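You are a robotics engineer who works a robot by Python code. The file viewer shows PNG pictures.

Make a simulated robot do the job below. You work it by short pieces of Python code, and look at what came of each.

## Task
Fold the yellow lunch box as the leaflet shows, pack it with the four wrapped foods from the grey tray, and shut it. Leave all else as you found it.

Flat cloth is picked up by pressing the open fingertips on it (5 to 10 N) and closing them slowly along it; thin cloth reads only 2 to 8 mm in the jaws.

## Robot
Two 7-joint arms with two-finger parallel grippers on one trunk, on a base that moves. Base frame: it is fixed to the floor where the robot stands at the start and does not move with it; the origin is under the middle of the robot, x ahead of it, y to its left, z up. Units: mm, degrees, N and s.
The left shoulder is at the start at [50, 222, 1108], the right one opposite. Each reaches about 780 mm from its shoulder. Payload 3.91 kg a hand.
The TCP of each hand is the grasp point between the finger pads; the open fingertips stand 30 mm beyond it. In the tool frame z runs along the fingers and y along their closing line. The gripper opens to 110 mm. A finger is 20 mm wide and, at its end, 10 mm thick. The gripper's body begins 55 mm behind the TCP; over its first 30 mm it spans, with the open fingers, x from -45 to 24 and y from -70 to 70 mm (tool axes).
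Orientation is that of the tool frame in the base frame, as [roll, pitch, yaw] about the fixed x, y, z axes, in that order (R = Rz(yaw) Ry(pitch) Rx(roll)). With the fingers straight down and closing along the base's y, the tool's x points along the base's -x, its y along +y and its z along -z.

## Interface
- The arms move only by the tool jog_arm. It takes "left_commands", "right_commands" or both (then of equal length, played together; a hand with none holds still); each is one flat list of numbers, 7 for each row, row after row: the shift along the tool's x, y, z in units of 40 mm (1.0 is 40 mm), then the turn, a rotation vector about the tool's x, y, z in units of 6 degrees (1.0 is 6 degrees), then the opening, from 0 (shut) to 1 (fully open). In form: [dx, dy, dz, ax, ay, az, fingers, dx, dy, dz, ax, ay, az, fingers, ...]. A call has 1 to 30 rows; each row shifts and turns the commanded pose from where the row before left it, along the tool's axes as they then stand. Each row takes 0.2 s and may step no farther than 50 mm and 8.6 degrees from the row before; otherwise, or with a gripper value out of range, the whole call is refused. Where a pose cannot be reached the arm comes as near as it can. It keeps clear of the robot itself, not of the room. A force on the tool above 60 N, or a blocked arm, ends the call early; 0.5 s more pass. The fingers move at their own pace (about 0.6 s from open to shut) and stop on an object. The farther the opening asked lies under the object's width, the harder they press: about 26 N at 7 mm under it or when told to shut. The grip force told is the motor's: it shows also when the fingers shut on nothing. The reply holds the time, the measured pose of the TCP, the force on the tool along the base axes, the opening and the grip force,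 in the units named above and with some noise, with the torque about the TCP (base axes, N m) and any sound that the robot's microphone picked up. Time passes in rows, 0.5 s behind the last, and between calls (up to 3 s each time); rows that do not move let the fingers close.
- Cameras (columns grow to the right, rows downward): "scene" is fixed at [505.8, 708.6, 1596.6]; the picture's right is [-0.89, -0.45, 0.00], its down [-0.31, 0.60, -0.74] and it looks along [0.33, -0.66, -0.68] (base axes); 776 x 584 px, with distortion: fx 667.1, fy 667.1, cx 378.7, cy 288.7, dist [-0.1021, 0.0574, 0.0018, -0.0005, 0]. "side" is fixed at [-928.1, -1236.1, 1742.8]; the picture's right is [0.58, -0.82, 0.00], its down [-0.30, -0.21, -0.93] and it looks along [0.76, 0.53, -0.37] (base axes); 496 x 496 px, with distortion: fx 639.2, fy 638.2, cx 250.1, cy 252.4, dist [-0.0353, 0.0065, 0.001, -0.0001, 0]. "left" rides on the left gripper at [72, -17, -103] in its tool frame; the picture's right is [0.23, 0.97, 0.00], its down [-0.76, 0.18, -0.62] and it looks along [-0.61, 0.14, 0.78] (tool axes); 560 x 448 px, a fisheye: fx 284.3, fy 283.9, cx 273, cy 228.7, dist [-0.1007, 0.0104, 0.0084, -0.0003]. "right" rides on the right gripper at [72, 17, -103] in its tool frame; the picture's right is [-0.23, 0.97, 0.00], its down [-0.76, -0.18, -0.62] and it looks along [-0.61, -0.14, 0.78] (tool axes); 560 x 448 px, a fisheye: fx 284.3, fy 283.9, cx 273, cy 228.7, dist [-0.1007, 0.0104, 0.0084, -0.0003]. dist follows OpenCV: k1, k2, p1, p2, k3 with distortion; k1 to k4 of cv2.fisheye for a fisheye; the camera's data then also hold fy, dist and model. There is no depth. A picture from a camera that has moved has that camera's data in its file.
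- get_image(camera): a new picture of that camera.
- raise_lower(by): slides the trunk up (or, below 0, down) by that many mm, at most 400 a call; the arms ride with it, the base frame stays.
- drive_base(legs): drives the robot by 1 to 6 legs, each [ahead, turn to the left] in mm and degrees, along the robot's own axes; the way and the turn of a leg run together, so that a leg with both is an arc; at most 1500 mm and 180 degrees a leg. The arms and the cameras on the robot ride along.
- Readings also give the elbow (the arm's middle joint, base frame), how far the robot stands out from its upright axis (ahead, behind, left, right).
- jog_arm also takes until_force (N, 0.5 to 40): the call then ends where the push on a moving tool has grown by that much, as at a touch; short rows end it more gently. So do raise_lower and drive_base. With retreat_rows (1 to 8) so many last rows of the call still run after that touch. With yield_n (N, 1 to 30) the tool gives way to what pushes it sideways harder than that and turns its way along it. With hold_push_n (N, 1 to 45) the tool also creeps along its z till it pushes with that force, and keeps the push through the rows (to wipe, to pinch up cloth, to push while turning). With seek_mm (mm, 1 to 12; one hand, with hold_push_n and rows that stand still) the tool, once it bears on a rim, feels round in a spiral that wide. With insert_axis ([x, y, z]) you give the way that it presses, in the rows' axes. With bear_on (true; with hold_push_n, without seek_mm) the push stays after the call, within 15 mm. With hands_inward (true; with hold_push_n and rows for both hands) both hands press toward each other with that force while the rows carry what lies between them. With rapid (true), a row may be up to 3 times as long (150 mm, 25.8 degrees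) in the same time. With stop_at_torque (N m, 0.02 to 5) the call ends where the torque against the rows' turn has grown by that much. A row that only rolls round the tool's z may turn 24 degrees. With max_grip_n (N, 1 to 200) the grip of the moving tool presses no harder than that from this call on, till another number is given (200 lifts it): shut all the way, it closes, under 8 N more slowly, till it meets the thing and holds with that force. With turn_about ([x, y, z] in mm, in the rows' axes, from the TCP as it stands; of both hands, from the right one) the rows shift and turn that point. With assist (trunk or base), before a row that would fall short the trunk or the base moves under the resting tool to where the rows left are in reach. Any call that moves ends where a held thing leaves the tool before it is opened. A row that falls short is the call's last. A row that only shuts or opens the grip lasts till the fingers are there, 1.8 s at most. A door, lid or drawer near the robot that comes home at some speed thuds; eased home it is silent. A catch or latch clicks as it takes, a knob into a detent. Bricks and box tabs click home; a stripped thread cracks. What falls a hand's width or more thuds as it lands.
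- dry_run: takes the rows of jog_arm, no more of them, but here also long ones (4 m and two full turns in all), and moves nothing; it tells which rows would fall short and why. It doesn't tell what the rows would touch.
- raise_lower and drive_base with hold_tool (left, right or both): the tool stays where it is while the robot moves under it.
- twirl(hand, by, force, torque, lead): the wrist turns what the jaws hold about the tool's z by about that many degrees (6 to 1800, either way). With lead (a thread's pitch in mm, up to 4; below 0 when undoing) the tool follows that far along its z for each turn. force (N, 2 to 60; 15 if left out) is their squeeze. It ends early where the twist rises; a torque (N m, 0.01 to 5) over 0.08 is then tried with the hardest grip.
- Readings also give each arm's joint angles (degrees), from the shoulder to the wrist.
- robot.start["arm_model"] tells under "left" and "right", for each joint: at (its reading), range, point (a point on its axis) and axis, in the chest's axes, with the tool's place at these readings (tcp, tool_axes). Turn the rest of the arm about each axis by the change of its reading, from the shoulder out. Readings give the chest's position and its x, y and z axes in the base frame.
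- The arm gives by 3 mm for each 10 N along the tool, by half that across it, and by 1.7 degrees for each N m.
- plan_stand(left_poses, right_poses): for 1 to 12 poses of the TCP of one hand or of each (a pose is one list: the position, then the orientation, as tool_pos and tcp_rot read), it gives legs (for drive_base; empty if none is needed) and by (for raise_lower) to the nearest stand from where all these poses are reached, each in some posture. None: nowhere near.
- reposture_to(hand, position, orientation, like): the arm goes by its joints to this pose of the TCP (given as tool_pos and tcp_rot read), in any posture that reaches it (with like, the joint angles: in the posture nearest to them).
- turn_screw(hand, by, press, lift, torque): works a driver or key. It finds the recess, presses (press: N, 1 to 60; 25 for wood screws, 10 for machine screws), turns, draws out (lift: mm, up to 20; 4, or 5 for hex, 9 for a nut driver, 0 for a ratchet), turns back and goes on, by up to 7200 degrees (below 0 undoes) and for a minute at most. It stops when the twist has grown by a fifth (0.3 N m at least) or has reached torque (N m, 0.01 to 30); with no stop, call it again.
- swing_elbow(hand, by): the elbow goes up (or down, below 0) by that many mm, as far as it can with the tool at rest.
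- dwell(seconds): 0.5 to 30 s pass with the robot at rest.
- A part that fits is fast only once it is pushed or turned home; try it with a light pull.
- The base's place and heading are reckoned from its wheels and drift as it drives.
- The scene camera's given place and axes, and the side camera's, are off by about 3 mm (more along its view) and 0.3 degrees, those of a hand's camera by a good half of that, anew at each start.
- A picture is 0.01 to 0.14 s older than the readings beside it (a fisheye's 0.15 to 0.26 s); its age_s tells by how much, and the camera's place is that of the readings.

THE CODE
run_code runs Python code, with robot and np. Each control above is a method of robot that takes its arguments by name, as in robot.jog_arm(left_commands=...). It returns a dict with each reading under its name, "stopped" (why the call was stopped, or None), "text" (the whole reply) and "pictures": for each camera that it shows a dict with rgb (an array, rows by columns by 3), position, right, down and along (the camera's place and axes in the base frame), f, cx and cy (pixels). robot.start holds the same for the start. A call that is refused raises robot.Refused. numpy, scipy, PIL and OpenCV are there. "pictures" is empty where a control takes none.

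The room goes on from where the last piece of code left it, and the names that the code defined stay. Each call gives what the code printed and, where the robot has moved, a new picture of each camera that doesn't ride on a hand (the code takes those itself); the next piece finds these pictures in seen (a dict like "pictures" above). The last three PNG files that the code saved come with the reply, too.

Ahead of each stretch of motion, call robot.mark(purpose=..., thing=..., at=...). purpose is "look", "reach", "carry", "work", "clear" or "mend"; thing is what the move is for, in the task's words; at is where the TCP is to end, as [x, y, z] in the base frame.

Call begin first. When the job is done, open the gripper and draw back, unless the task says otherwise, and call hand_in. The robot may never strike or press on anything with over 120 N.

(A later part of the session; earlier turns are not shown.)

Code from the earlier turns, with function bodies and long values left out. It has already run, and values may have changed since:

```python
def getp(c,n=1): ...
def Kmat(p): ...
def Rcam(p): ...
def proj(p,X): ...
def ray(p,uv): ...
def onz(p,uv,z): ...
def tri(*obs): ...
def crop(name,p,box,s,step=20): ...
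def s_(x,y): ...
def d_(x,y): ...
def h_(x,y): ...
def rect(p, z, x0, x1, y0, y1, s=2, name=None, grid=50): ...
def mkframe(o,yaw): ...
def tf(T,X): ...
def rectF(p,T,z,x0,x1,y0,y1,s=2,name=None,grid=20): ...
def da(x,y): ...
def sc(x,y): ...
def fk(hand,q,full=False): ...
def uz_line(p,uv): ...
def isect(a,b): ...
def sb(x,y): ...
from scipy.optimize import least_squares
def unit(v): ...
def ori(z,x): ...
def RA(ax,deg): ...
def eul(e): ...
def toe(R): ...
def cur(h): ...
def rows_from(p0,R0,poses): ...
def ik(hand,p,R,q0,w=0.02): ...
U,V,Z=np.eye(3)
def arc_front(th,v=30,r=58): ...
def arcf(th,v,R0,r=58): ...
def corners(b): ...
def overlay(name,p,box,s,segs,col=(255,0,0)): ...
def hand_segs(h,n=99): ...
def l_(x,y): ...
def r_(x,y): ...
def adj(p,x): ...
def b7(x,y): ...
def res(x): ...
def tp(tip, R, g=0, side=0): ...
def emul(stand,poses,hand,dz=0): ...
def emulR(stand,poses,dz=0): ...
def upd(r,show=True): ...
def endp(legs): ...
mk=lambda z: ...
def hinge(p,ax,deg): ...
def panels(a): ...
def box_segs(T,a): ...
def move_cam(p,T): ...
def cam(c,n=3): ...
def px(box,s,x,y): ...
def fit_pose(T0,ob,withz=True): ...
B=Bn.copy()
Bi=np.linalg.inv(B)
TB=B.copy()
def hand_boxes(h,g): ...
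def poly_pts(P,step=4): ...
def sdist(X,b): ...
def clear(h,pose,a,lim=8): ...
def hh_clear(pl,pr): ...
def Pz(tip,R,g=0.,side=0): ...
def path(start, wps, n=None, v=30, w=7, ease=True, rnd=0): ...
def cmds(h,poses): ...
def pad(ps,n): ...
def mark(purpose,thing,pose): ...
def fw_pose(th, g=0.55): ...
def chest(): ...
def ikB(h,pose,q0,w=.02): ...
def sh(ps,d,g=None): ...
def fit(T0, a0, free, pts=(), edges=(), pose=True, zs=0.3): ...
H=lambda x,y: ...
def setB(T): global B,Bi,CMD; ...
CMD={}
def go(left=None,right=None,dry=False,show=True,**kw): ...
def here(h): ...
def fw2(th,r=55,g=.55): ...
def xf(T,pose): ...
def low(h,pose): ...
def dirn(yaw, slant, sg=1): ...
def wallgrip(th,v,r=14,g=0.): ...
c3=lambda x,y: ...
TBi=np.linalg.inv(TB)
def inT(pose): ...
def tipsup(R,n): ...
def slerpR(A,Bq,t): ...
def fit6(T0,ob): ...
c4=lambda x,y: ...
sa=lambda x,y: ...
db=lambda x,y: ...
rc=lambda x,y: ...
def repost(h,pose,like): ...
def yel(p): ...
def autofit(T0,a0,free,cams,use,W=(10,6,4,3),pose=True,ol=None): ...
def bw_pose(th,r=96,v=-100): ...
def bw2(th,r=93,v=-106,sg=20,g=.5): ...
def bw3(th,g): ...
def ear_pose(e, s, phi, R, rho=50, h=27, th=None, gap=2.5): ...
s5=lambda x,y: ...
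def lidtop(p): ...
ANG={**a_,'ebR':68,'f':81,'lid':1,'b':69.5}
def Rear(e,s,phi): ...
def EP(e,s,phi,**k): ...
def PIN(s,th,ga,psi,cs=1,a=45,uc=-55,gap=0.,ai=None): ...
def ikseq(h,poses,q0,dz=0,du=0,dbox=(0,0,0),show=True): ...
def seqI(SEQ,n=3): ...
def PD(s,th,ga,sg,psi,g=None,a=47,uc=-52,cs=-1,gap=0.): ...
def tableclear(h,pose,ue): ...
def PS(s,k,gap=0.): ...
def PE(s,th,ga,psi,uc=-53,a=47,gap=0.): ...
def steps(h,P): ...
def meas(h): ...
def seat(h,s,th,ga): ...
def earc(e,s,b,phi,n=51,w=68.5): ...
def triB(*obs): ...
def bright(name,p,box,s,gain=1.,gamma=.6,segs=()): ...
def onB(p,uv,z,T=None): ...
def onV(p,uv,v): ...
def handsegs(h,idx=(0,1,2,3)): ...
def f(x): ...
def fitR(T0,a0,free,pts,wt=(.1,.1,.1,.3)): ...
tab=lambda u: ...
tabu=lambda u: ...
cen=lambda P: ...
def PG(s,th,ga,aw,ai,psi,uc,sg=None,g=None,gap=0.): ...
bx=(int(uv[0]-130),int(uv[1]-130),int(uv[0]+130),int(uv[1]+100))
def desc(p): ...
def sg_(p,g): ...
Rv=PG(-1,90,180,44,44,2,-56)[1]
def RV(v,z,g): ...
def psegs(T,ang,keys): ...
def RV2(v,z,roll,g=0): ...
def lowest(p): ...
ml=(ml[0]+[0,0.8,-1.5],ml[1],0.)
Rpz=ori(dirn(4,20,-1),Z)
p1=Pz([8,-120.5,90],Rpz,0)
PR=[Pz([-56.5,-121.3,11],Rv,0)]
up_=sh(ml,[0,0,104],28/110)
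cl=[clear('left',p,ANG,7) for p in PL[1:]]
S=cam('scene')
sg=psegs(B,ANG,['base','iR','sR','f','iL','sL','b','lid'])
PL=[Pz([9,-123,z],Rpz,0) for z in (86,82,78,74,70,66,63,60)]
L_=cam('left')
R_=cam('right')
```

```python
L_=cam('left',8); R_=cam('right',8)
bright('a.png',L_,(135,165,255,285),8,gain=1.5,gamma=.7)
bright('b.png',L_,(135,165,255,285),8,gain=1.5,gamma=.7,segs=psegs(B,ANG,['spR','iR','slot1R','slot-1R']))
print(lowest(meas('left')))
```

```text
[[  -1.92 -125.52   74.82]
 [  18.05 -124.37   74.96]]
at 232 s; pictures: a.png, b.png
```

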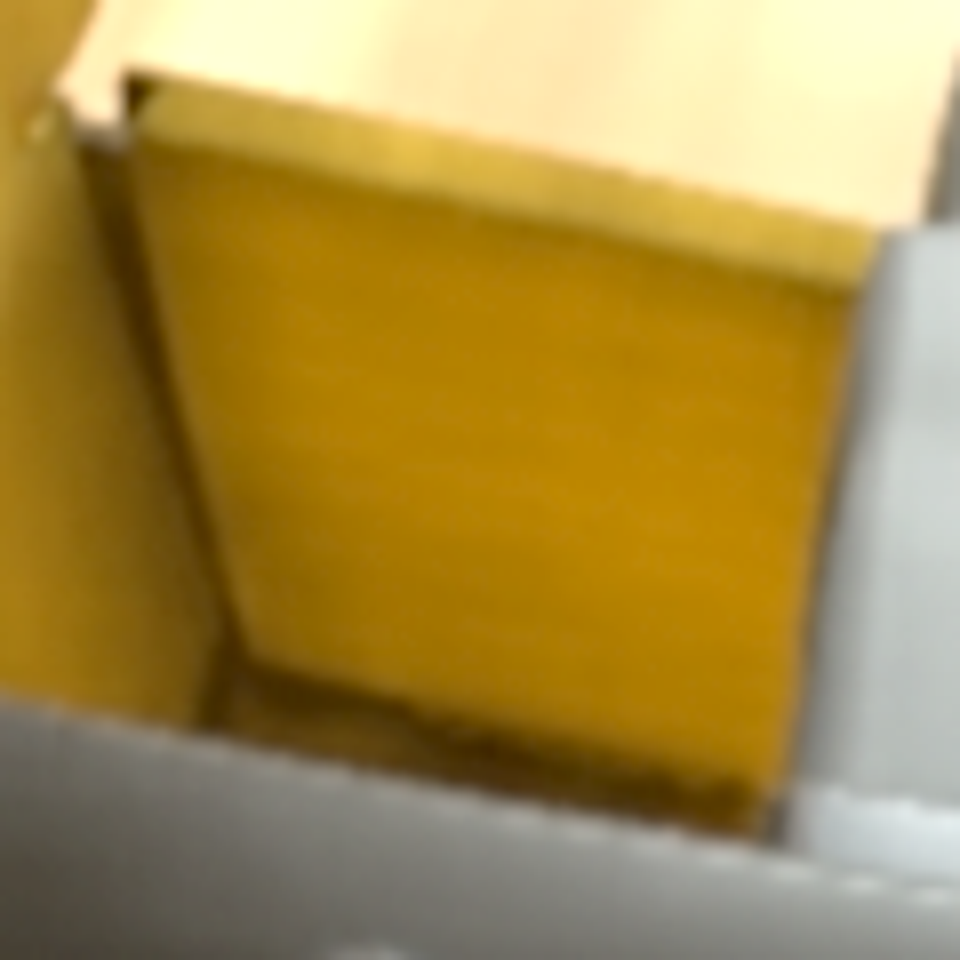

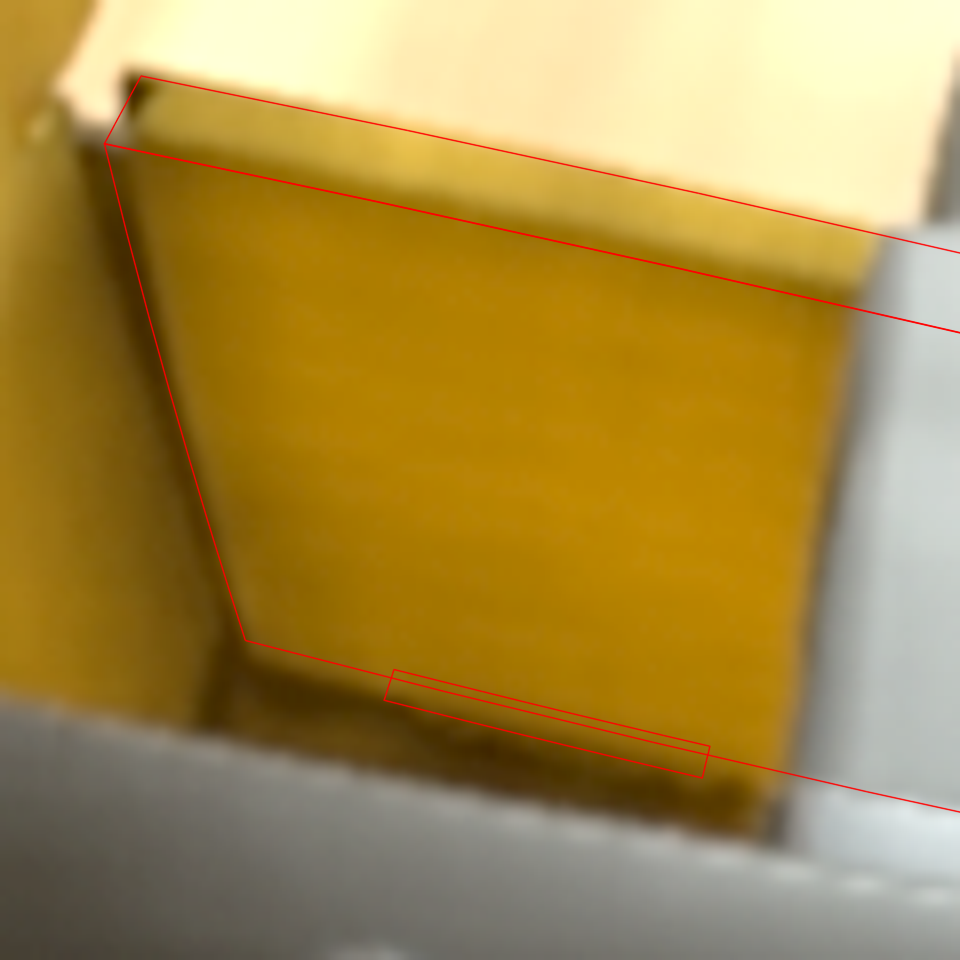

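```python
PL=[Pz([9,-124,87],Rpz,0),Pz([9,-121.3,87],Rpz,0)]+[Pz([9,-121.3+(84-z)*0.09,z],Rpz,0) for z in (84,80,76,72,68,64,60)]
mark('work','spine of the right side wall',PL[-1])
r=go(left=PL,until_force=30)
L_=cam('left'); R_=cam('right')
overlay('b.png',R_,(0,0,560,448),2,[])
bright('c.png',L_,(120,140,420,320),4)
```

```text
t=234.6 stop=None
 l tip(B)=[   9.6 -115.3   65.7] F(B)=[-0.2  5.9 13.1] T=[-0.42  0.03 -0.01] open=0.0 gf=19.8 q=[  80   21 -122   92 -139  -18   30]
 r tip(B)=[ -57.  -121.7   13.3] F(B)=[ 0.2 -2.3  3.1] T=[ 0.2   0.05 -0.03] open=9.0 gf=22.3 q=[  68   41  -95  122 -117   82   88]
  > left joints allow a turn about the tool's z of: [220.0, -160.0]
  > stops so far: 1, the hardest at 63 N
   left meas-cmd [0.5 4.  5.4] [-0.7 -0.1  0.4]
at 235 s; pictures: scene, side, b.png, c.png
```

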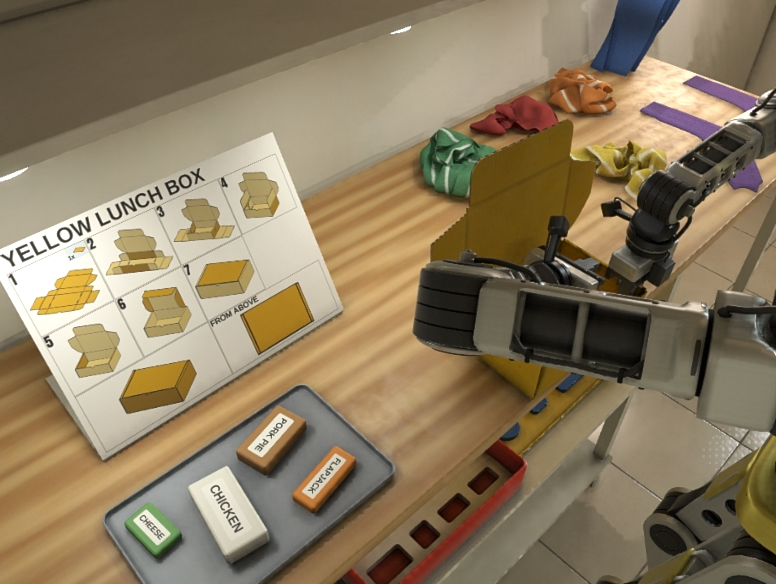

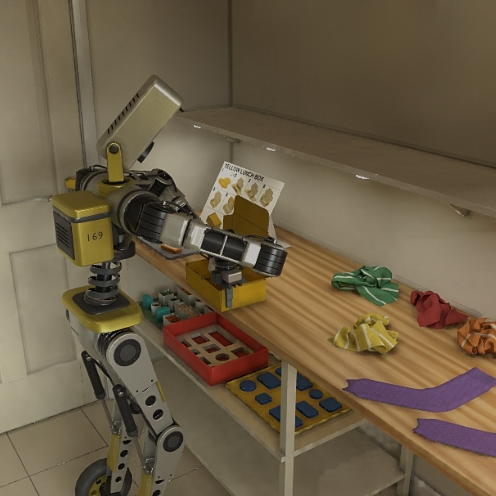

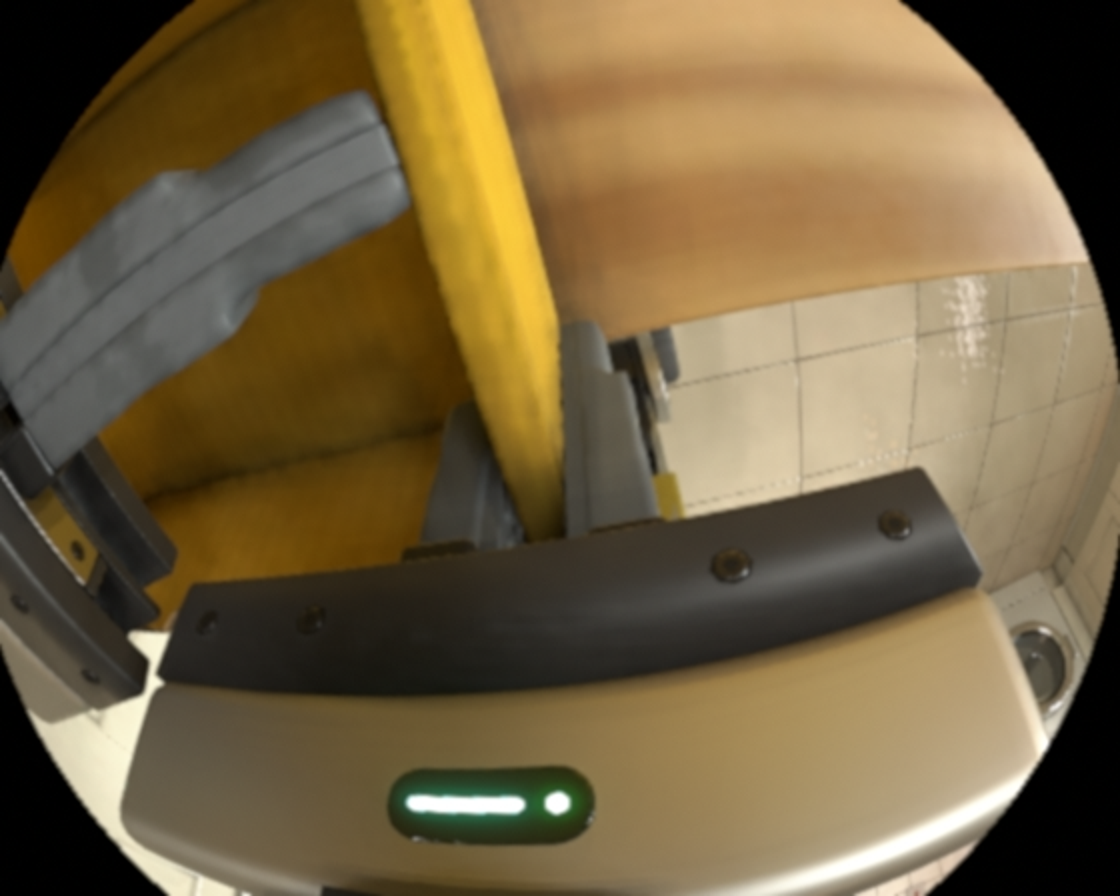

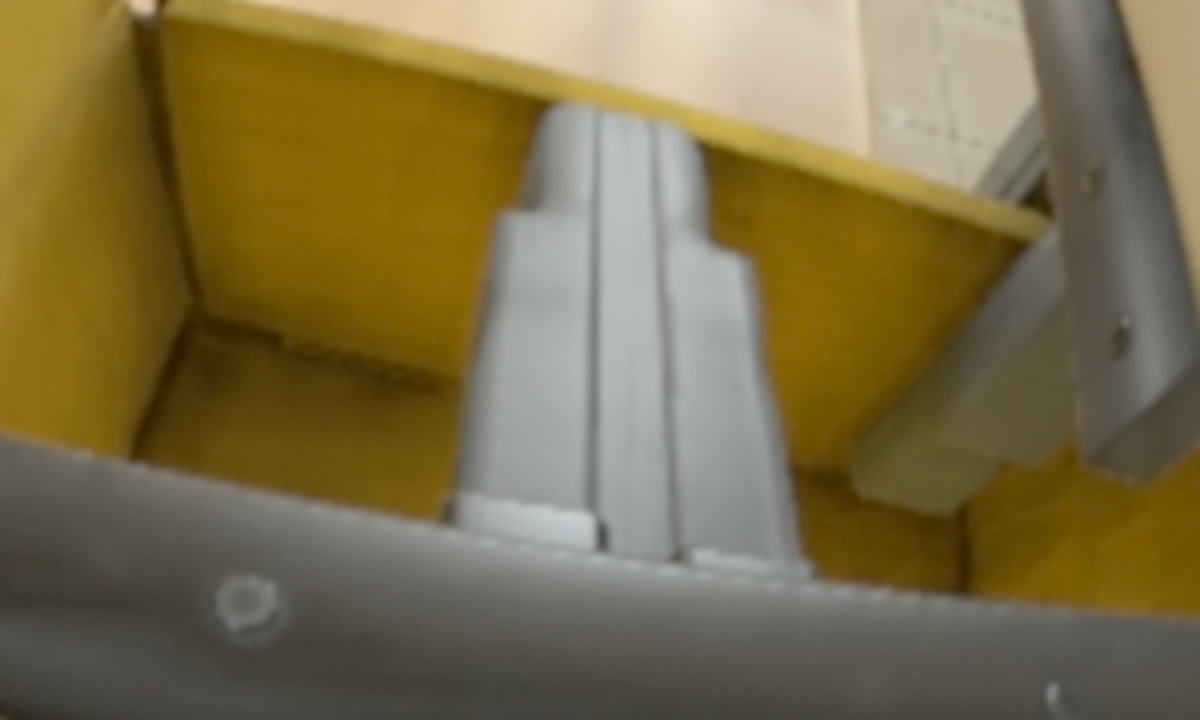

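```python
L_=cam('left',16)
def enh(name,p,box,s,lo=1,hi=99,segs=()):
    a=p['rgb'].astype(float); c=a[box[1]:box[3],box[0]:box[2]]; g=c.mean(2); l,h=np.percentile(g,[lo,hi])
    q=dict(p); gg=np.clip((a.mean(2)-l)/(h-l),0,1)**.7*255; q['rgb']=np.repeat(gg[...,None],3,2).astype(np.uint8); overlay(name,q,box,s,segs)
enh('a.png',L_,(160,205,240,255),14,hi=90)
enh('b.png',L_,(160,205,240,255),14,hi=90,segs=psegs(B,ANG,['iR','slot1R','slot-1R']))
enh('c.png',L_,(305,235,375,295),14,hi=90)
print(tf(Bi,L_['position']))
```

```text
[ 16.01 -11.93 178.85]
at 235 s; pictures: a.png, b.png, c.png
```

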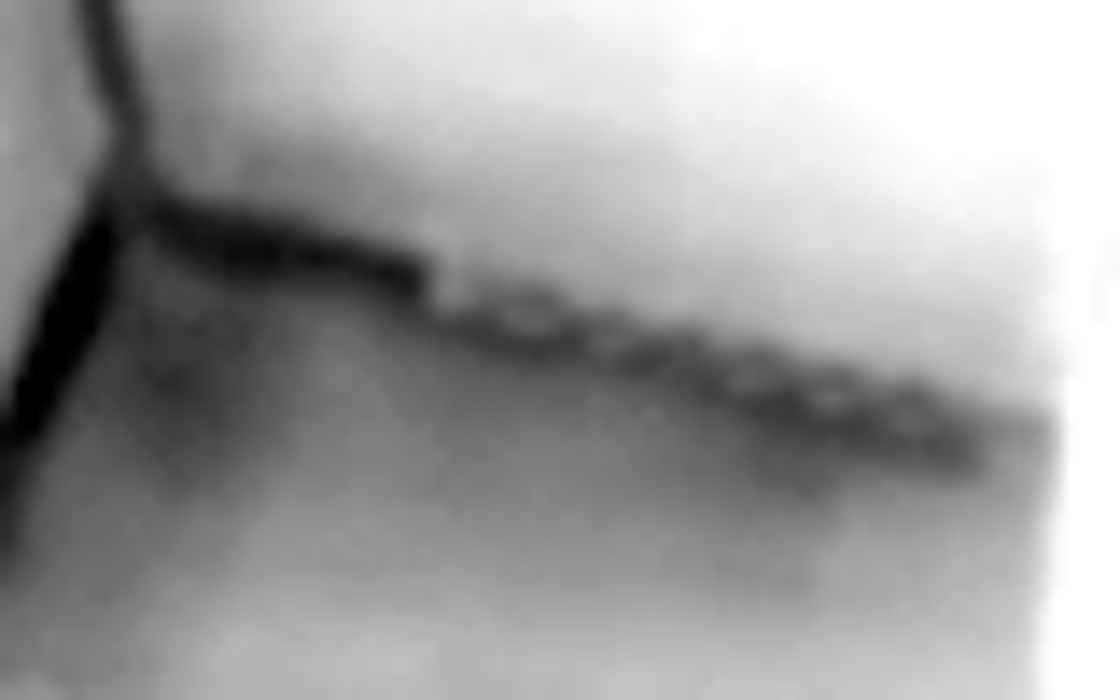

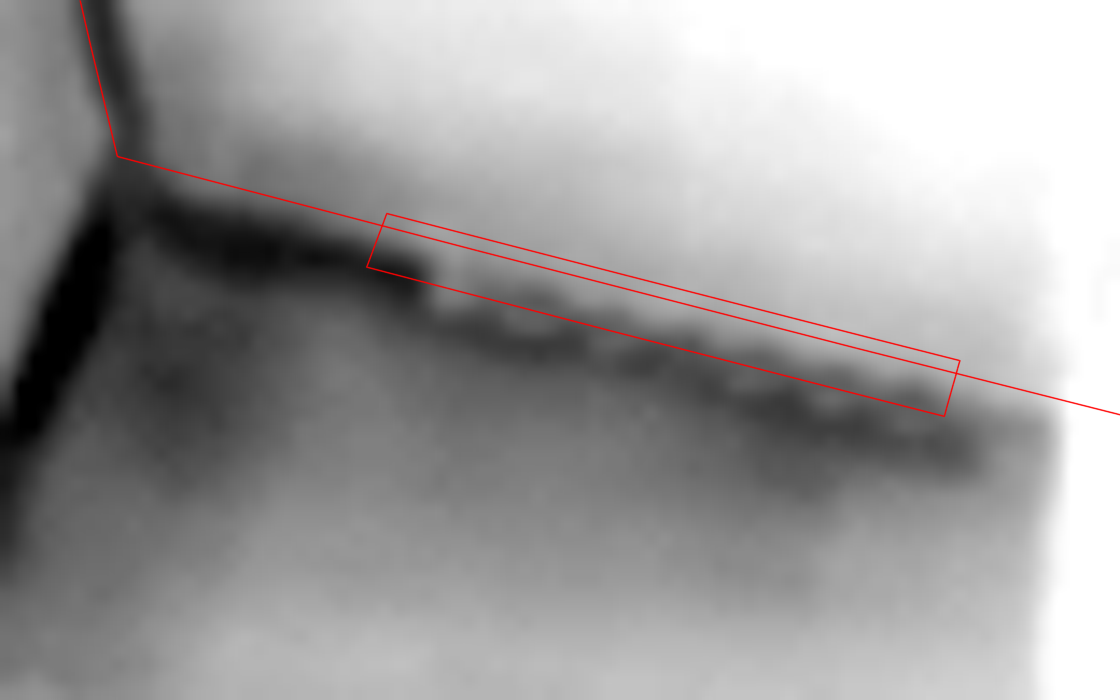

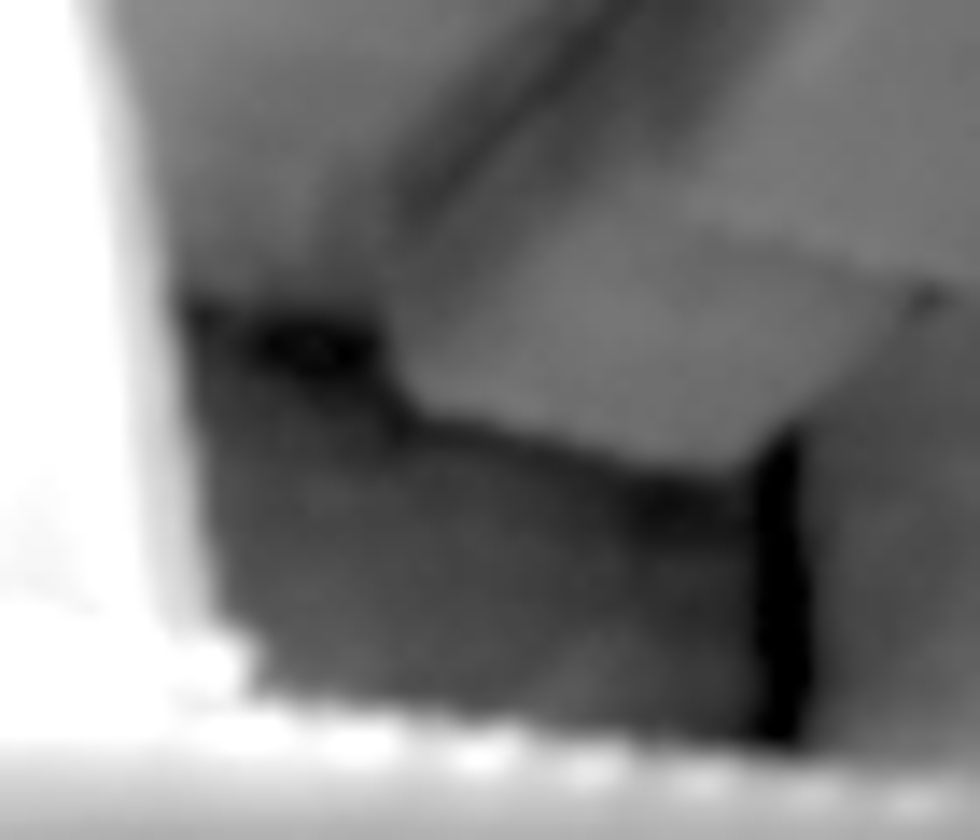

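```python
CMD['right']=cur('right')
hr=here('right')
mark('work','tabs of the right inner panel',hr)
r=go(right=[sh(hr,[0,0,0],12.4/110)]*3)
L_=cam('left',12); R_=cam('right')
enh('a.png',L_,(160,205,240,255),14,hi=90)
overlay('b.png',R_,(0,0,560,448),2,[])
bright('c.png',L_,(120,120,420,300),4)
```

```text
t=235.4 stop=None
 l tip(B)=[   9.  -117.3   57.8] F(B)=[-0.2  0.5 -0.4] T=[ 0.08 -0.01  0.02] open=0.0 gf=19.4 q=[  79   20 -123   92 -139  -17   30]
 r tip(B)=[ -57.3 -121.2   13.1] F(B)=[-1.6  0.4  0.5] T=[0.01 0.02 0.01] open=12.2 gf=0.5 q=[  68   41  -95  122 -116   82   88]
  > right joints allow a turn about the tool's z of: [90.0, -270.0]
  > heard: click, click
  > stops so far: 1, the hardest at 63 N
   left meanF [0.18 2.55 4.45]
   right meas-cmd [-0.1  0.8 -0.2] [-0.5  0.3  0.1]
   right meanF [-0.27 -0.88  0.76]
at 235 s; pictures: scene, side, a.png, b.png, c.png
```

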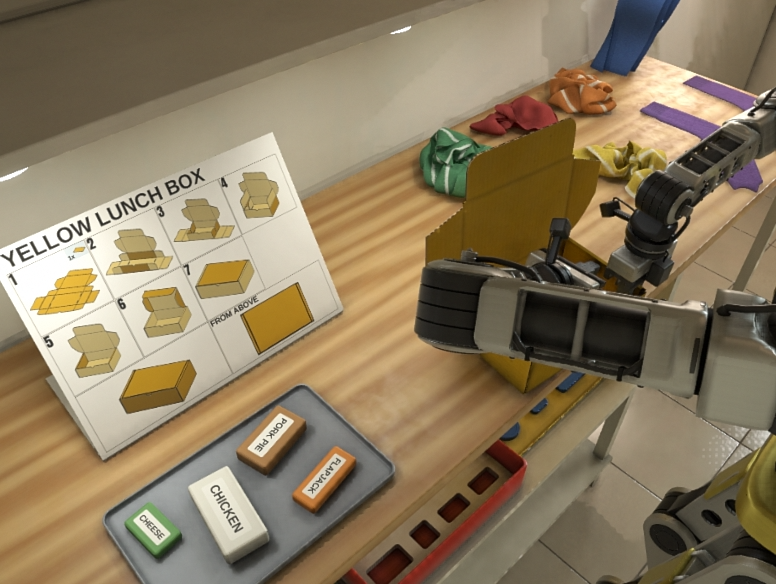

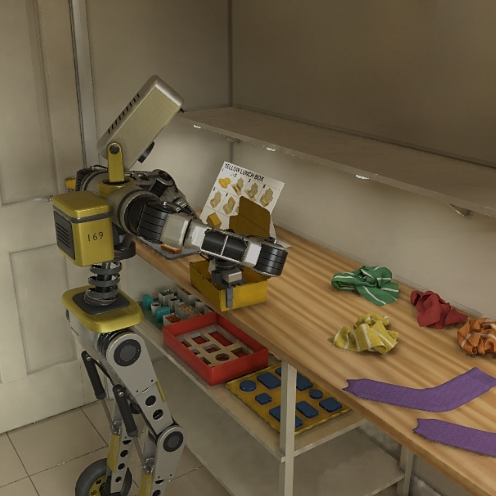

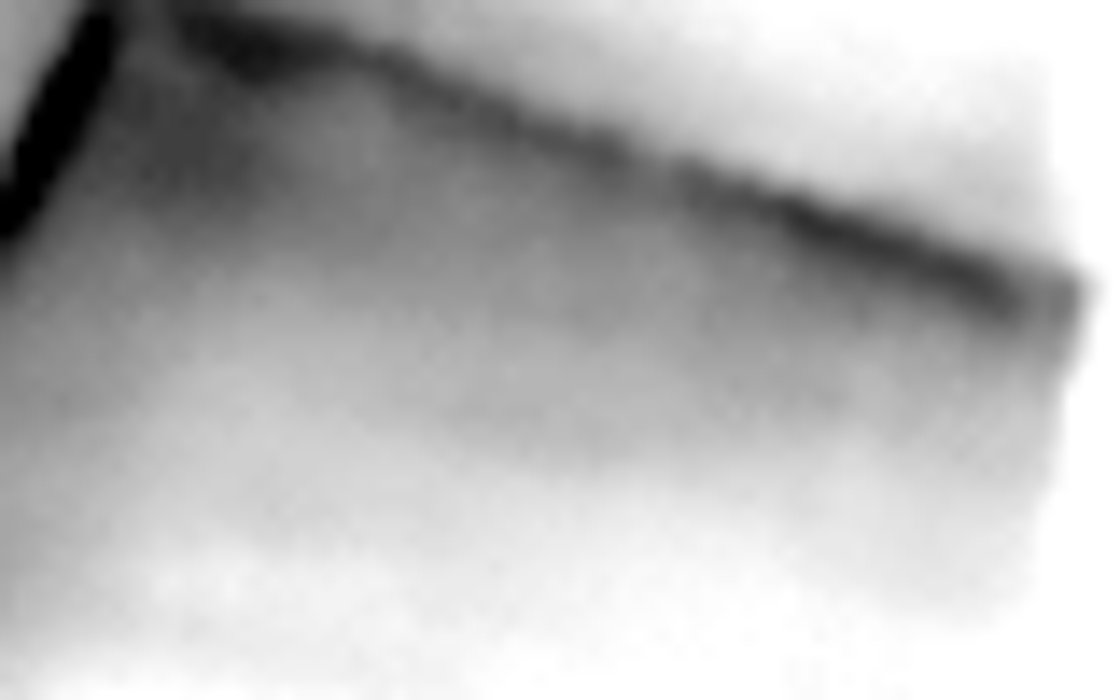

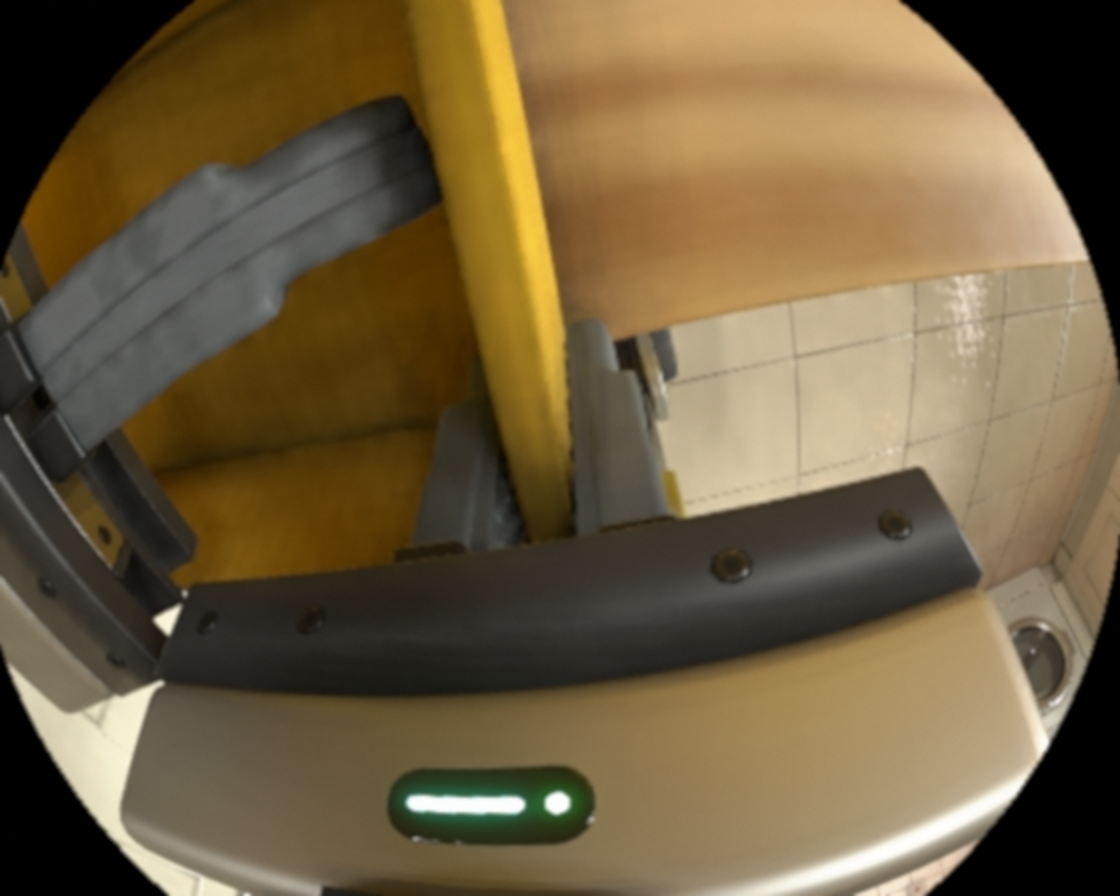

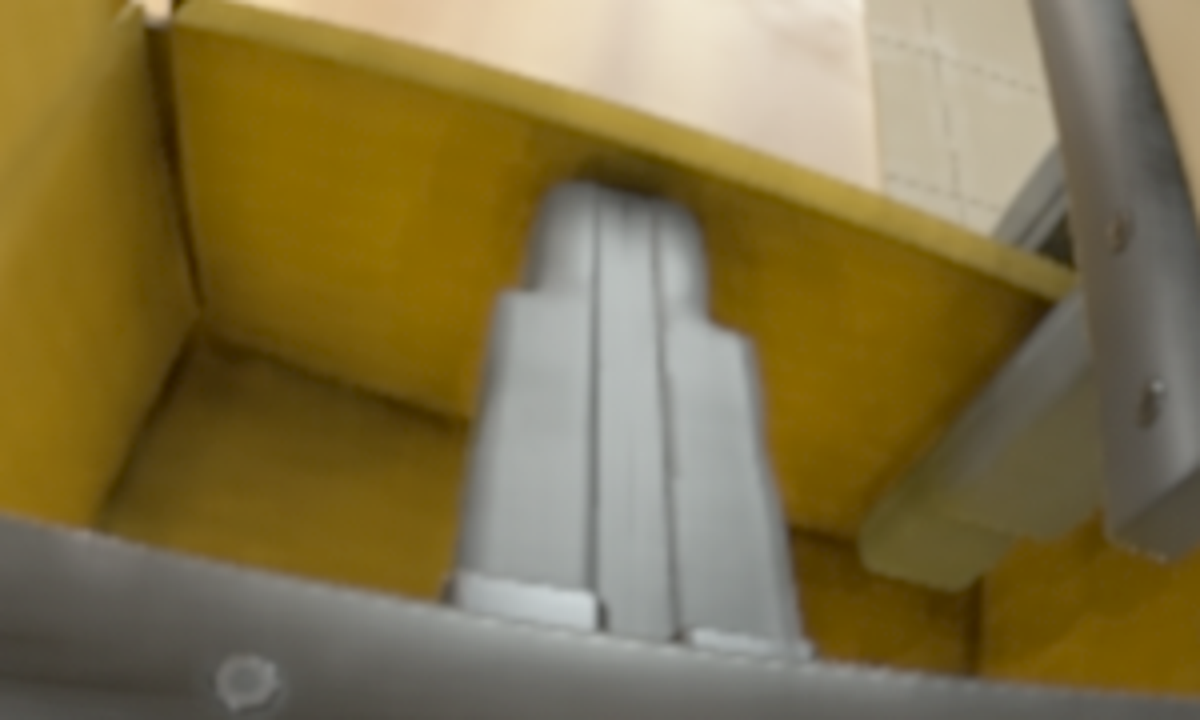

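```python
S=cam('scene',8); D=cam('side',4)
overlay('a.png',S,(220,390,380,530),7,[])
overlay('b.png',S,(110,450,290,580),6,[])
print(tf(TBi,S['position']))
```

```text
[-389.    807.93  751.79]
at 235 s; pictures: a.png, b.png
```

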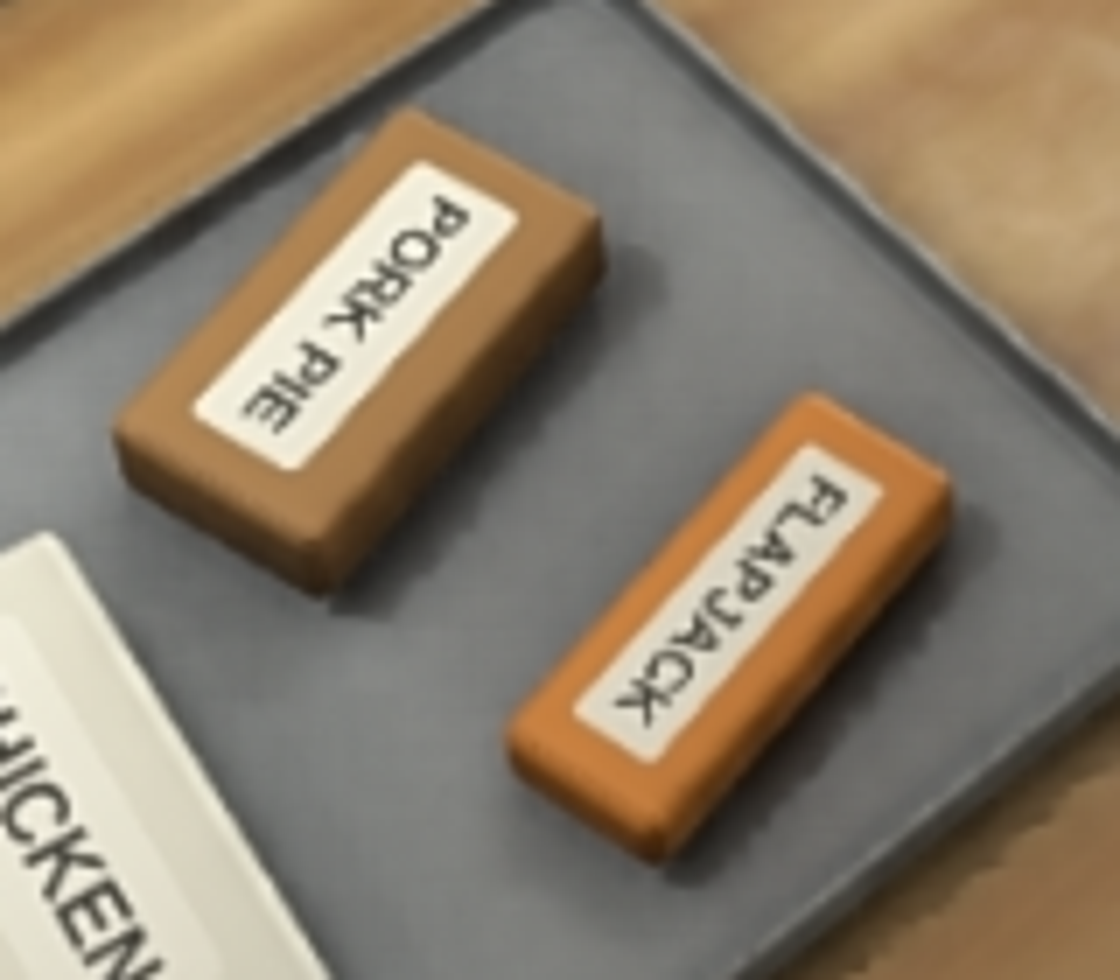

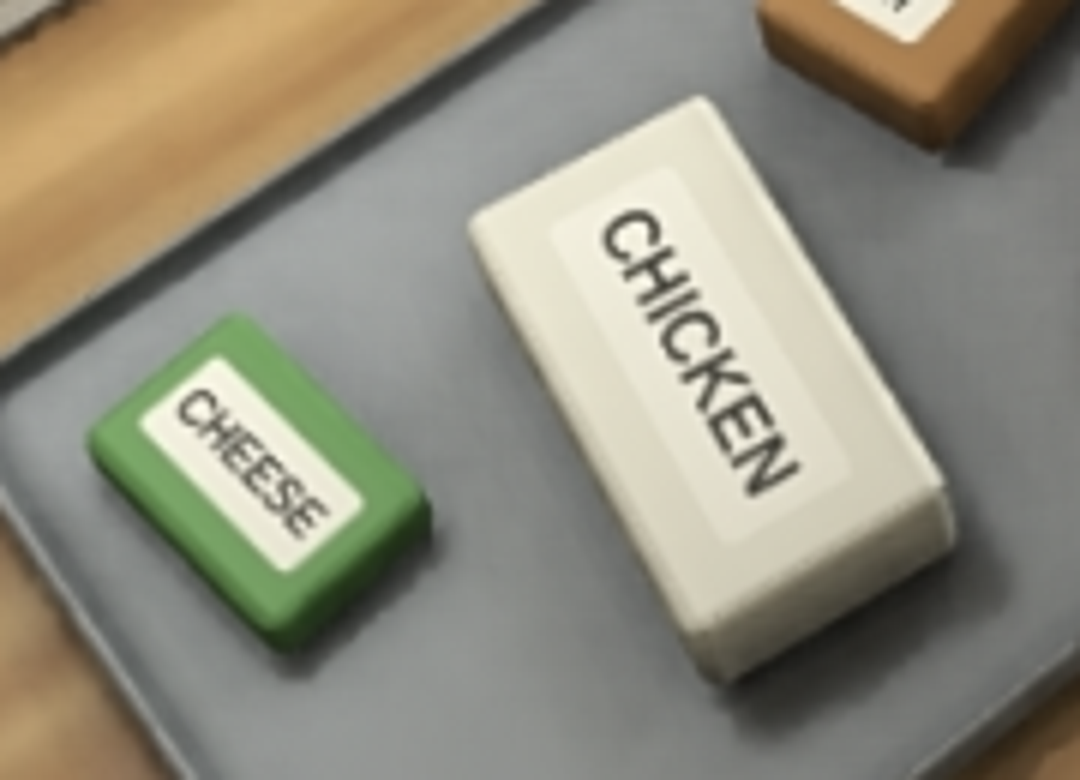

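```python
from scipy.spatial import ConvexHull
def blockpts(x,z0=0,r=3.):
    u,v,yaw,L,W,Hh=x; out=[]
    ds=[unit(np.array(d,float)) for d in [(1,0,0),(0,1,0),(0,0,1),(1,1,0),(1,0,1),(0,1,1),(1,1,1)]]
    for sx in(1,-1):
        for sy in(1,-1):
            for sz in(1,-1):
                s=np.array([sx,sy,sz]); c=s*(np.array([L,W,Hh])/2-r)
                out+=[c+r*s*d for d in ds]
    return tf(mkframe([u,v,z0+Hh/2],yaw),np.array(out))
def blocksegs(x,T,z0=0):
    u,v,yaw,L,W,Hh=x; M=T@mkframe([u,v,z0],yaw); C=[(-L/2,-W/2),(L/2,-W/2),(L/2,W/2),(-L/2,W/2)]; o=[]
    for i in range(4):
        a,b=C[i],C[(i+1)%4]
        o+=[(tf(M,[*a,0]),tf(M,[*b,0])),(tf(M,[*a,Hh]),tf(M,[*b,Hh])),(tf(M,[*a,0]),tf(M,[*a,Hh]))]
    return o
def fitblock(obs,x0,T,z0=0,fix=()):
    # obs: (cam, silhouette pts, label corner pts)
    def f(x):
        o=[]
        for p,sil,lab in obs:
            if len(sil):
                uv=proj(p,tf(T,blockpts(x,z0))); E=ConvexHull(uv).equations
                o+=list((np.array(sil)@E[:,:2].T+E[:,2]).max(1))
            if len(lab):
                Q=np.array([onB(p,q,z0+x[5],T) for q in lab]); c=Q.mean(0); o+=list((c[:2]-x[:2])*1.0)
        return np.r_[o,.01*(x-x0),[3*(x[i]-x0[i]) for i in fix]]
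    s=least_squares(f,np.array(x0,float),loss='soft_l1'); print(np.round(s.x,1),'rms %.2f'%np.sqrt(np.mean(s.fun**2))); return s.x
A=lambda *q:[px((220,390),7,*a) for a in q]; Bb=lambda *q:[px((110,450),6,*a) for a in q]
FO={}
FO['pie']=fitblock([(S,A((380,122),(140,397),(440,115),(580,197),(605,245),(590,300),(345,580),(295,590),(140,490),(116,455)),A((420,157),(521,215),(290,473),(188,410)))],[77,562,90,87,49,30],TB)
FO['flap']=fitblock([(S,A((785,405),(520,710),(835,400),(935,462),(955,500),(935,555),(680,848),(635,858),(525,785),(505,750)),A((808,442),(886,490),(648,765),(572,712)))],[-11,546,90,88,34,20],TB)
FO['chick']=fitblock([(S,Bb((490,205),(675,103),(725,120),(935,462),(955,515),(935,568),(745,678),(705,672),(680,635),(480,262)),Bb((548,222),(668,162),(853,473),(728,547)))],[24,667,0,108,53,38],TB)
FO['cheese']=fitblock([(S,Bb((105,415),(215,322),(260,325),(415,480),(433,515),(415,553),(305,645),(265,640),(100,478)),Bb((217,354),(367,503),(287,577),(136,423)))],[75,743,0,64,36,20],TB)
sg=sum([blocksegs(x,TB) for x in FO.values()],[])
overlay('a.png',S,(110,390,380,580),4,sg)
```

```text
[ 80.  557.5 104.7  89.9  49.6  22.7] rms 0.35
[-12.1 543.4 102.   90.   36.3  16.9] rms 0.25
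[ 27.6 662.4  -8.2 109.6  55.1  28.5] rms 0.20
[ 73.6 740.8   7.   64.5  39.5  15.7] rms 0.27
at 235 s; pictures: a.png
```

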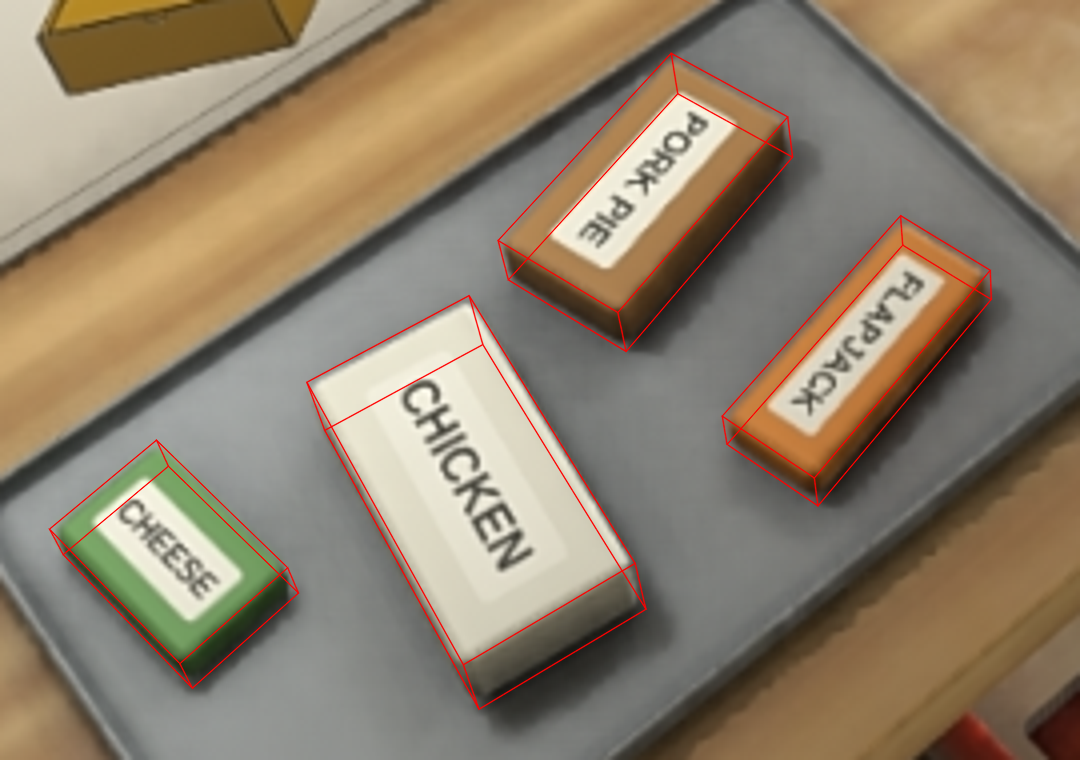

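```python
am=robot.start['arm_model']['left']
try: print([j['range'] for j in am['joints']])
except Exception as e: print(am)
ANG['iR']=180
L_=cam('left',4); R_=cam('right',4)
T,a=autofit(B@mkframe([-8,4,0],0)@mkframe([-57,-121,0],0)@mkframe([0,0,0],-4)@mkframe([57+8,121-4,0],0),ANG,['b','t'],[S,D],['t','dL','dR','sL','f','sR'])
print(tf(TBi,T[:3,3]),toe(TB[:3,:3].T@T[:3,:3]))
keys=['base','iR','sR','f','iL','sL','b','lid','t','dL','dR']
overlay('a.png',S,(410,100,670,410),3,psegs(T,a,keys))
overlay('b.png',D,(170,180,300,320),7,psegs(T,a,keys))
overlay('c.png',L_,(0,0,560,448),2,psegs(T,a,['spR','iR','base']))
```

```text
{'at': [100.32, 27.0, -81.83, 103.12, -77.93, 100.25, -102.16], 'range': [[-66.0, 170.0], [-23.0, 147.0], [-147.0, 147.0], [2.0, 144.0], [-164.0, 164.0], [-115.0, 115.0], [-172.0, 172.0]], 'point': [[50.0, 157.8, 0.0], [50.0, 222.2, 0.0], [128.3, 262.8, 14.3], [319.2, 339.7, 51.9], [357.2, 255.9, 72.5], [397.7, 67.5, 107.4], [397.7, 67.5, 52.4]], 'axis': [[0.0, -1.0, 0.0], [-0.1792, 0.0, 0.9838], [-0.8766, -0.4541, -0.1596], [0.2408, -0.1267, -0.9623], [-0.2069, 0.962, -0.1784], [0.9777, 0.2102, -0.0003], [0.0002, 0.0006, 1.0]], 'slides': [False, False, False, False, False, False, False], 'tcp': [397.7, 67.4, -82.6], 'tool_axes': [[-1.0, 0.0006, 0.0002], [0.0006, 1.0, -0.0006], [-0.0002, -0.0006, -1.0]]}
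n 163 med 0.47 dpose [0.78 4.8  0.34] {'b': 87.3, 't': 1.8}
[-29.19 113.7    0.  ] [ 0.    0.   -6.94]
at 235 s; pictures: a.png, b.png, c.png
```

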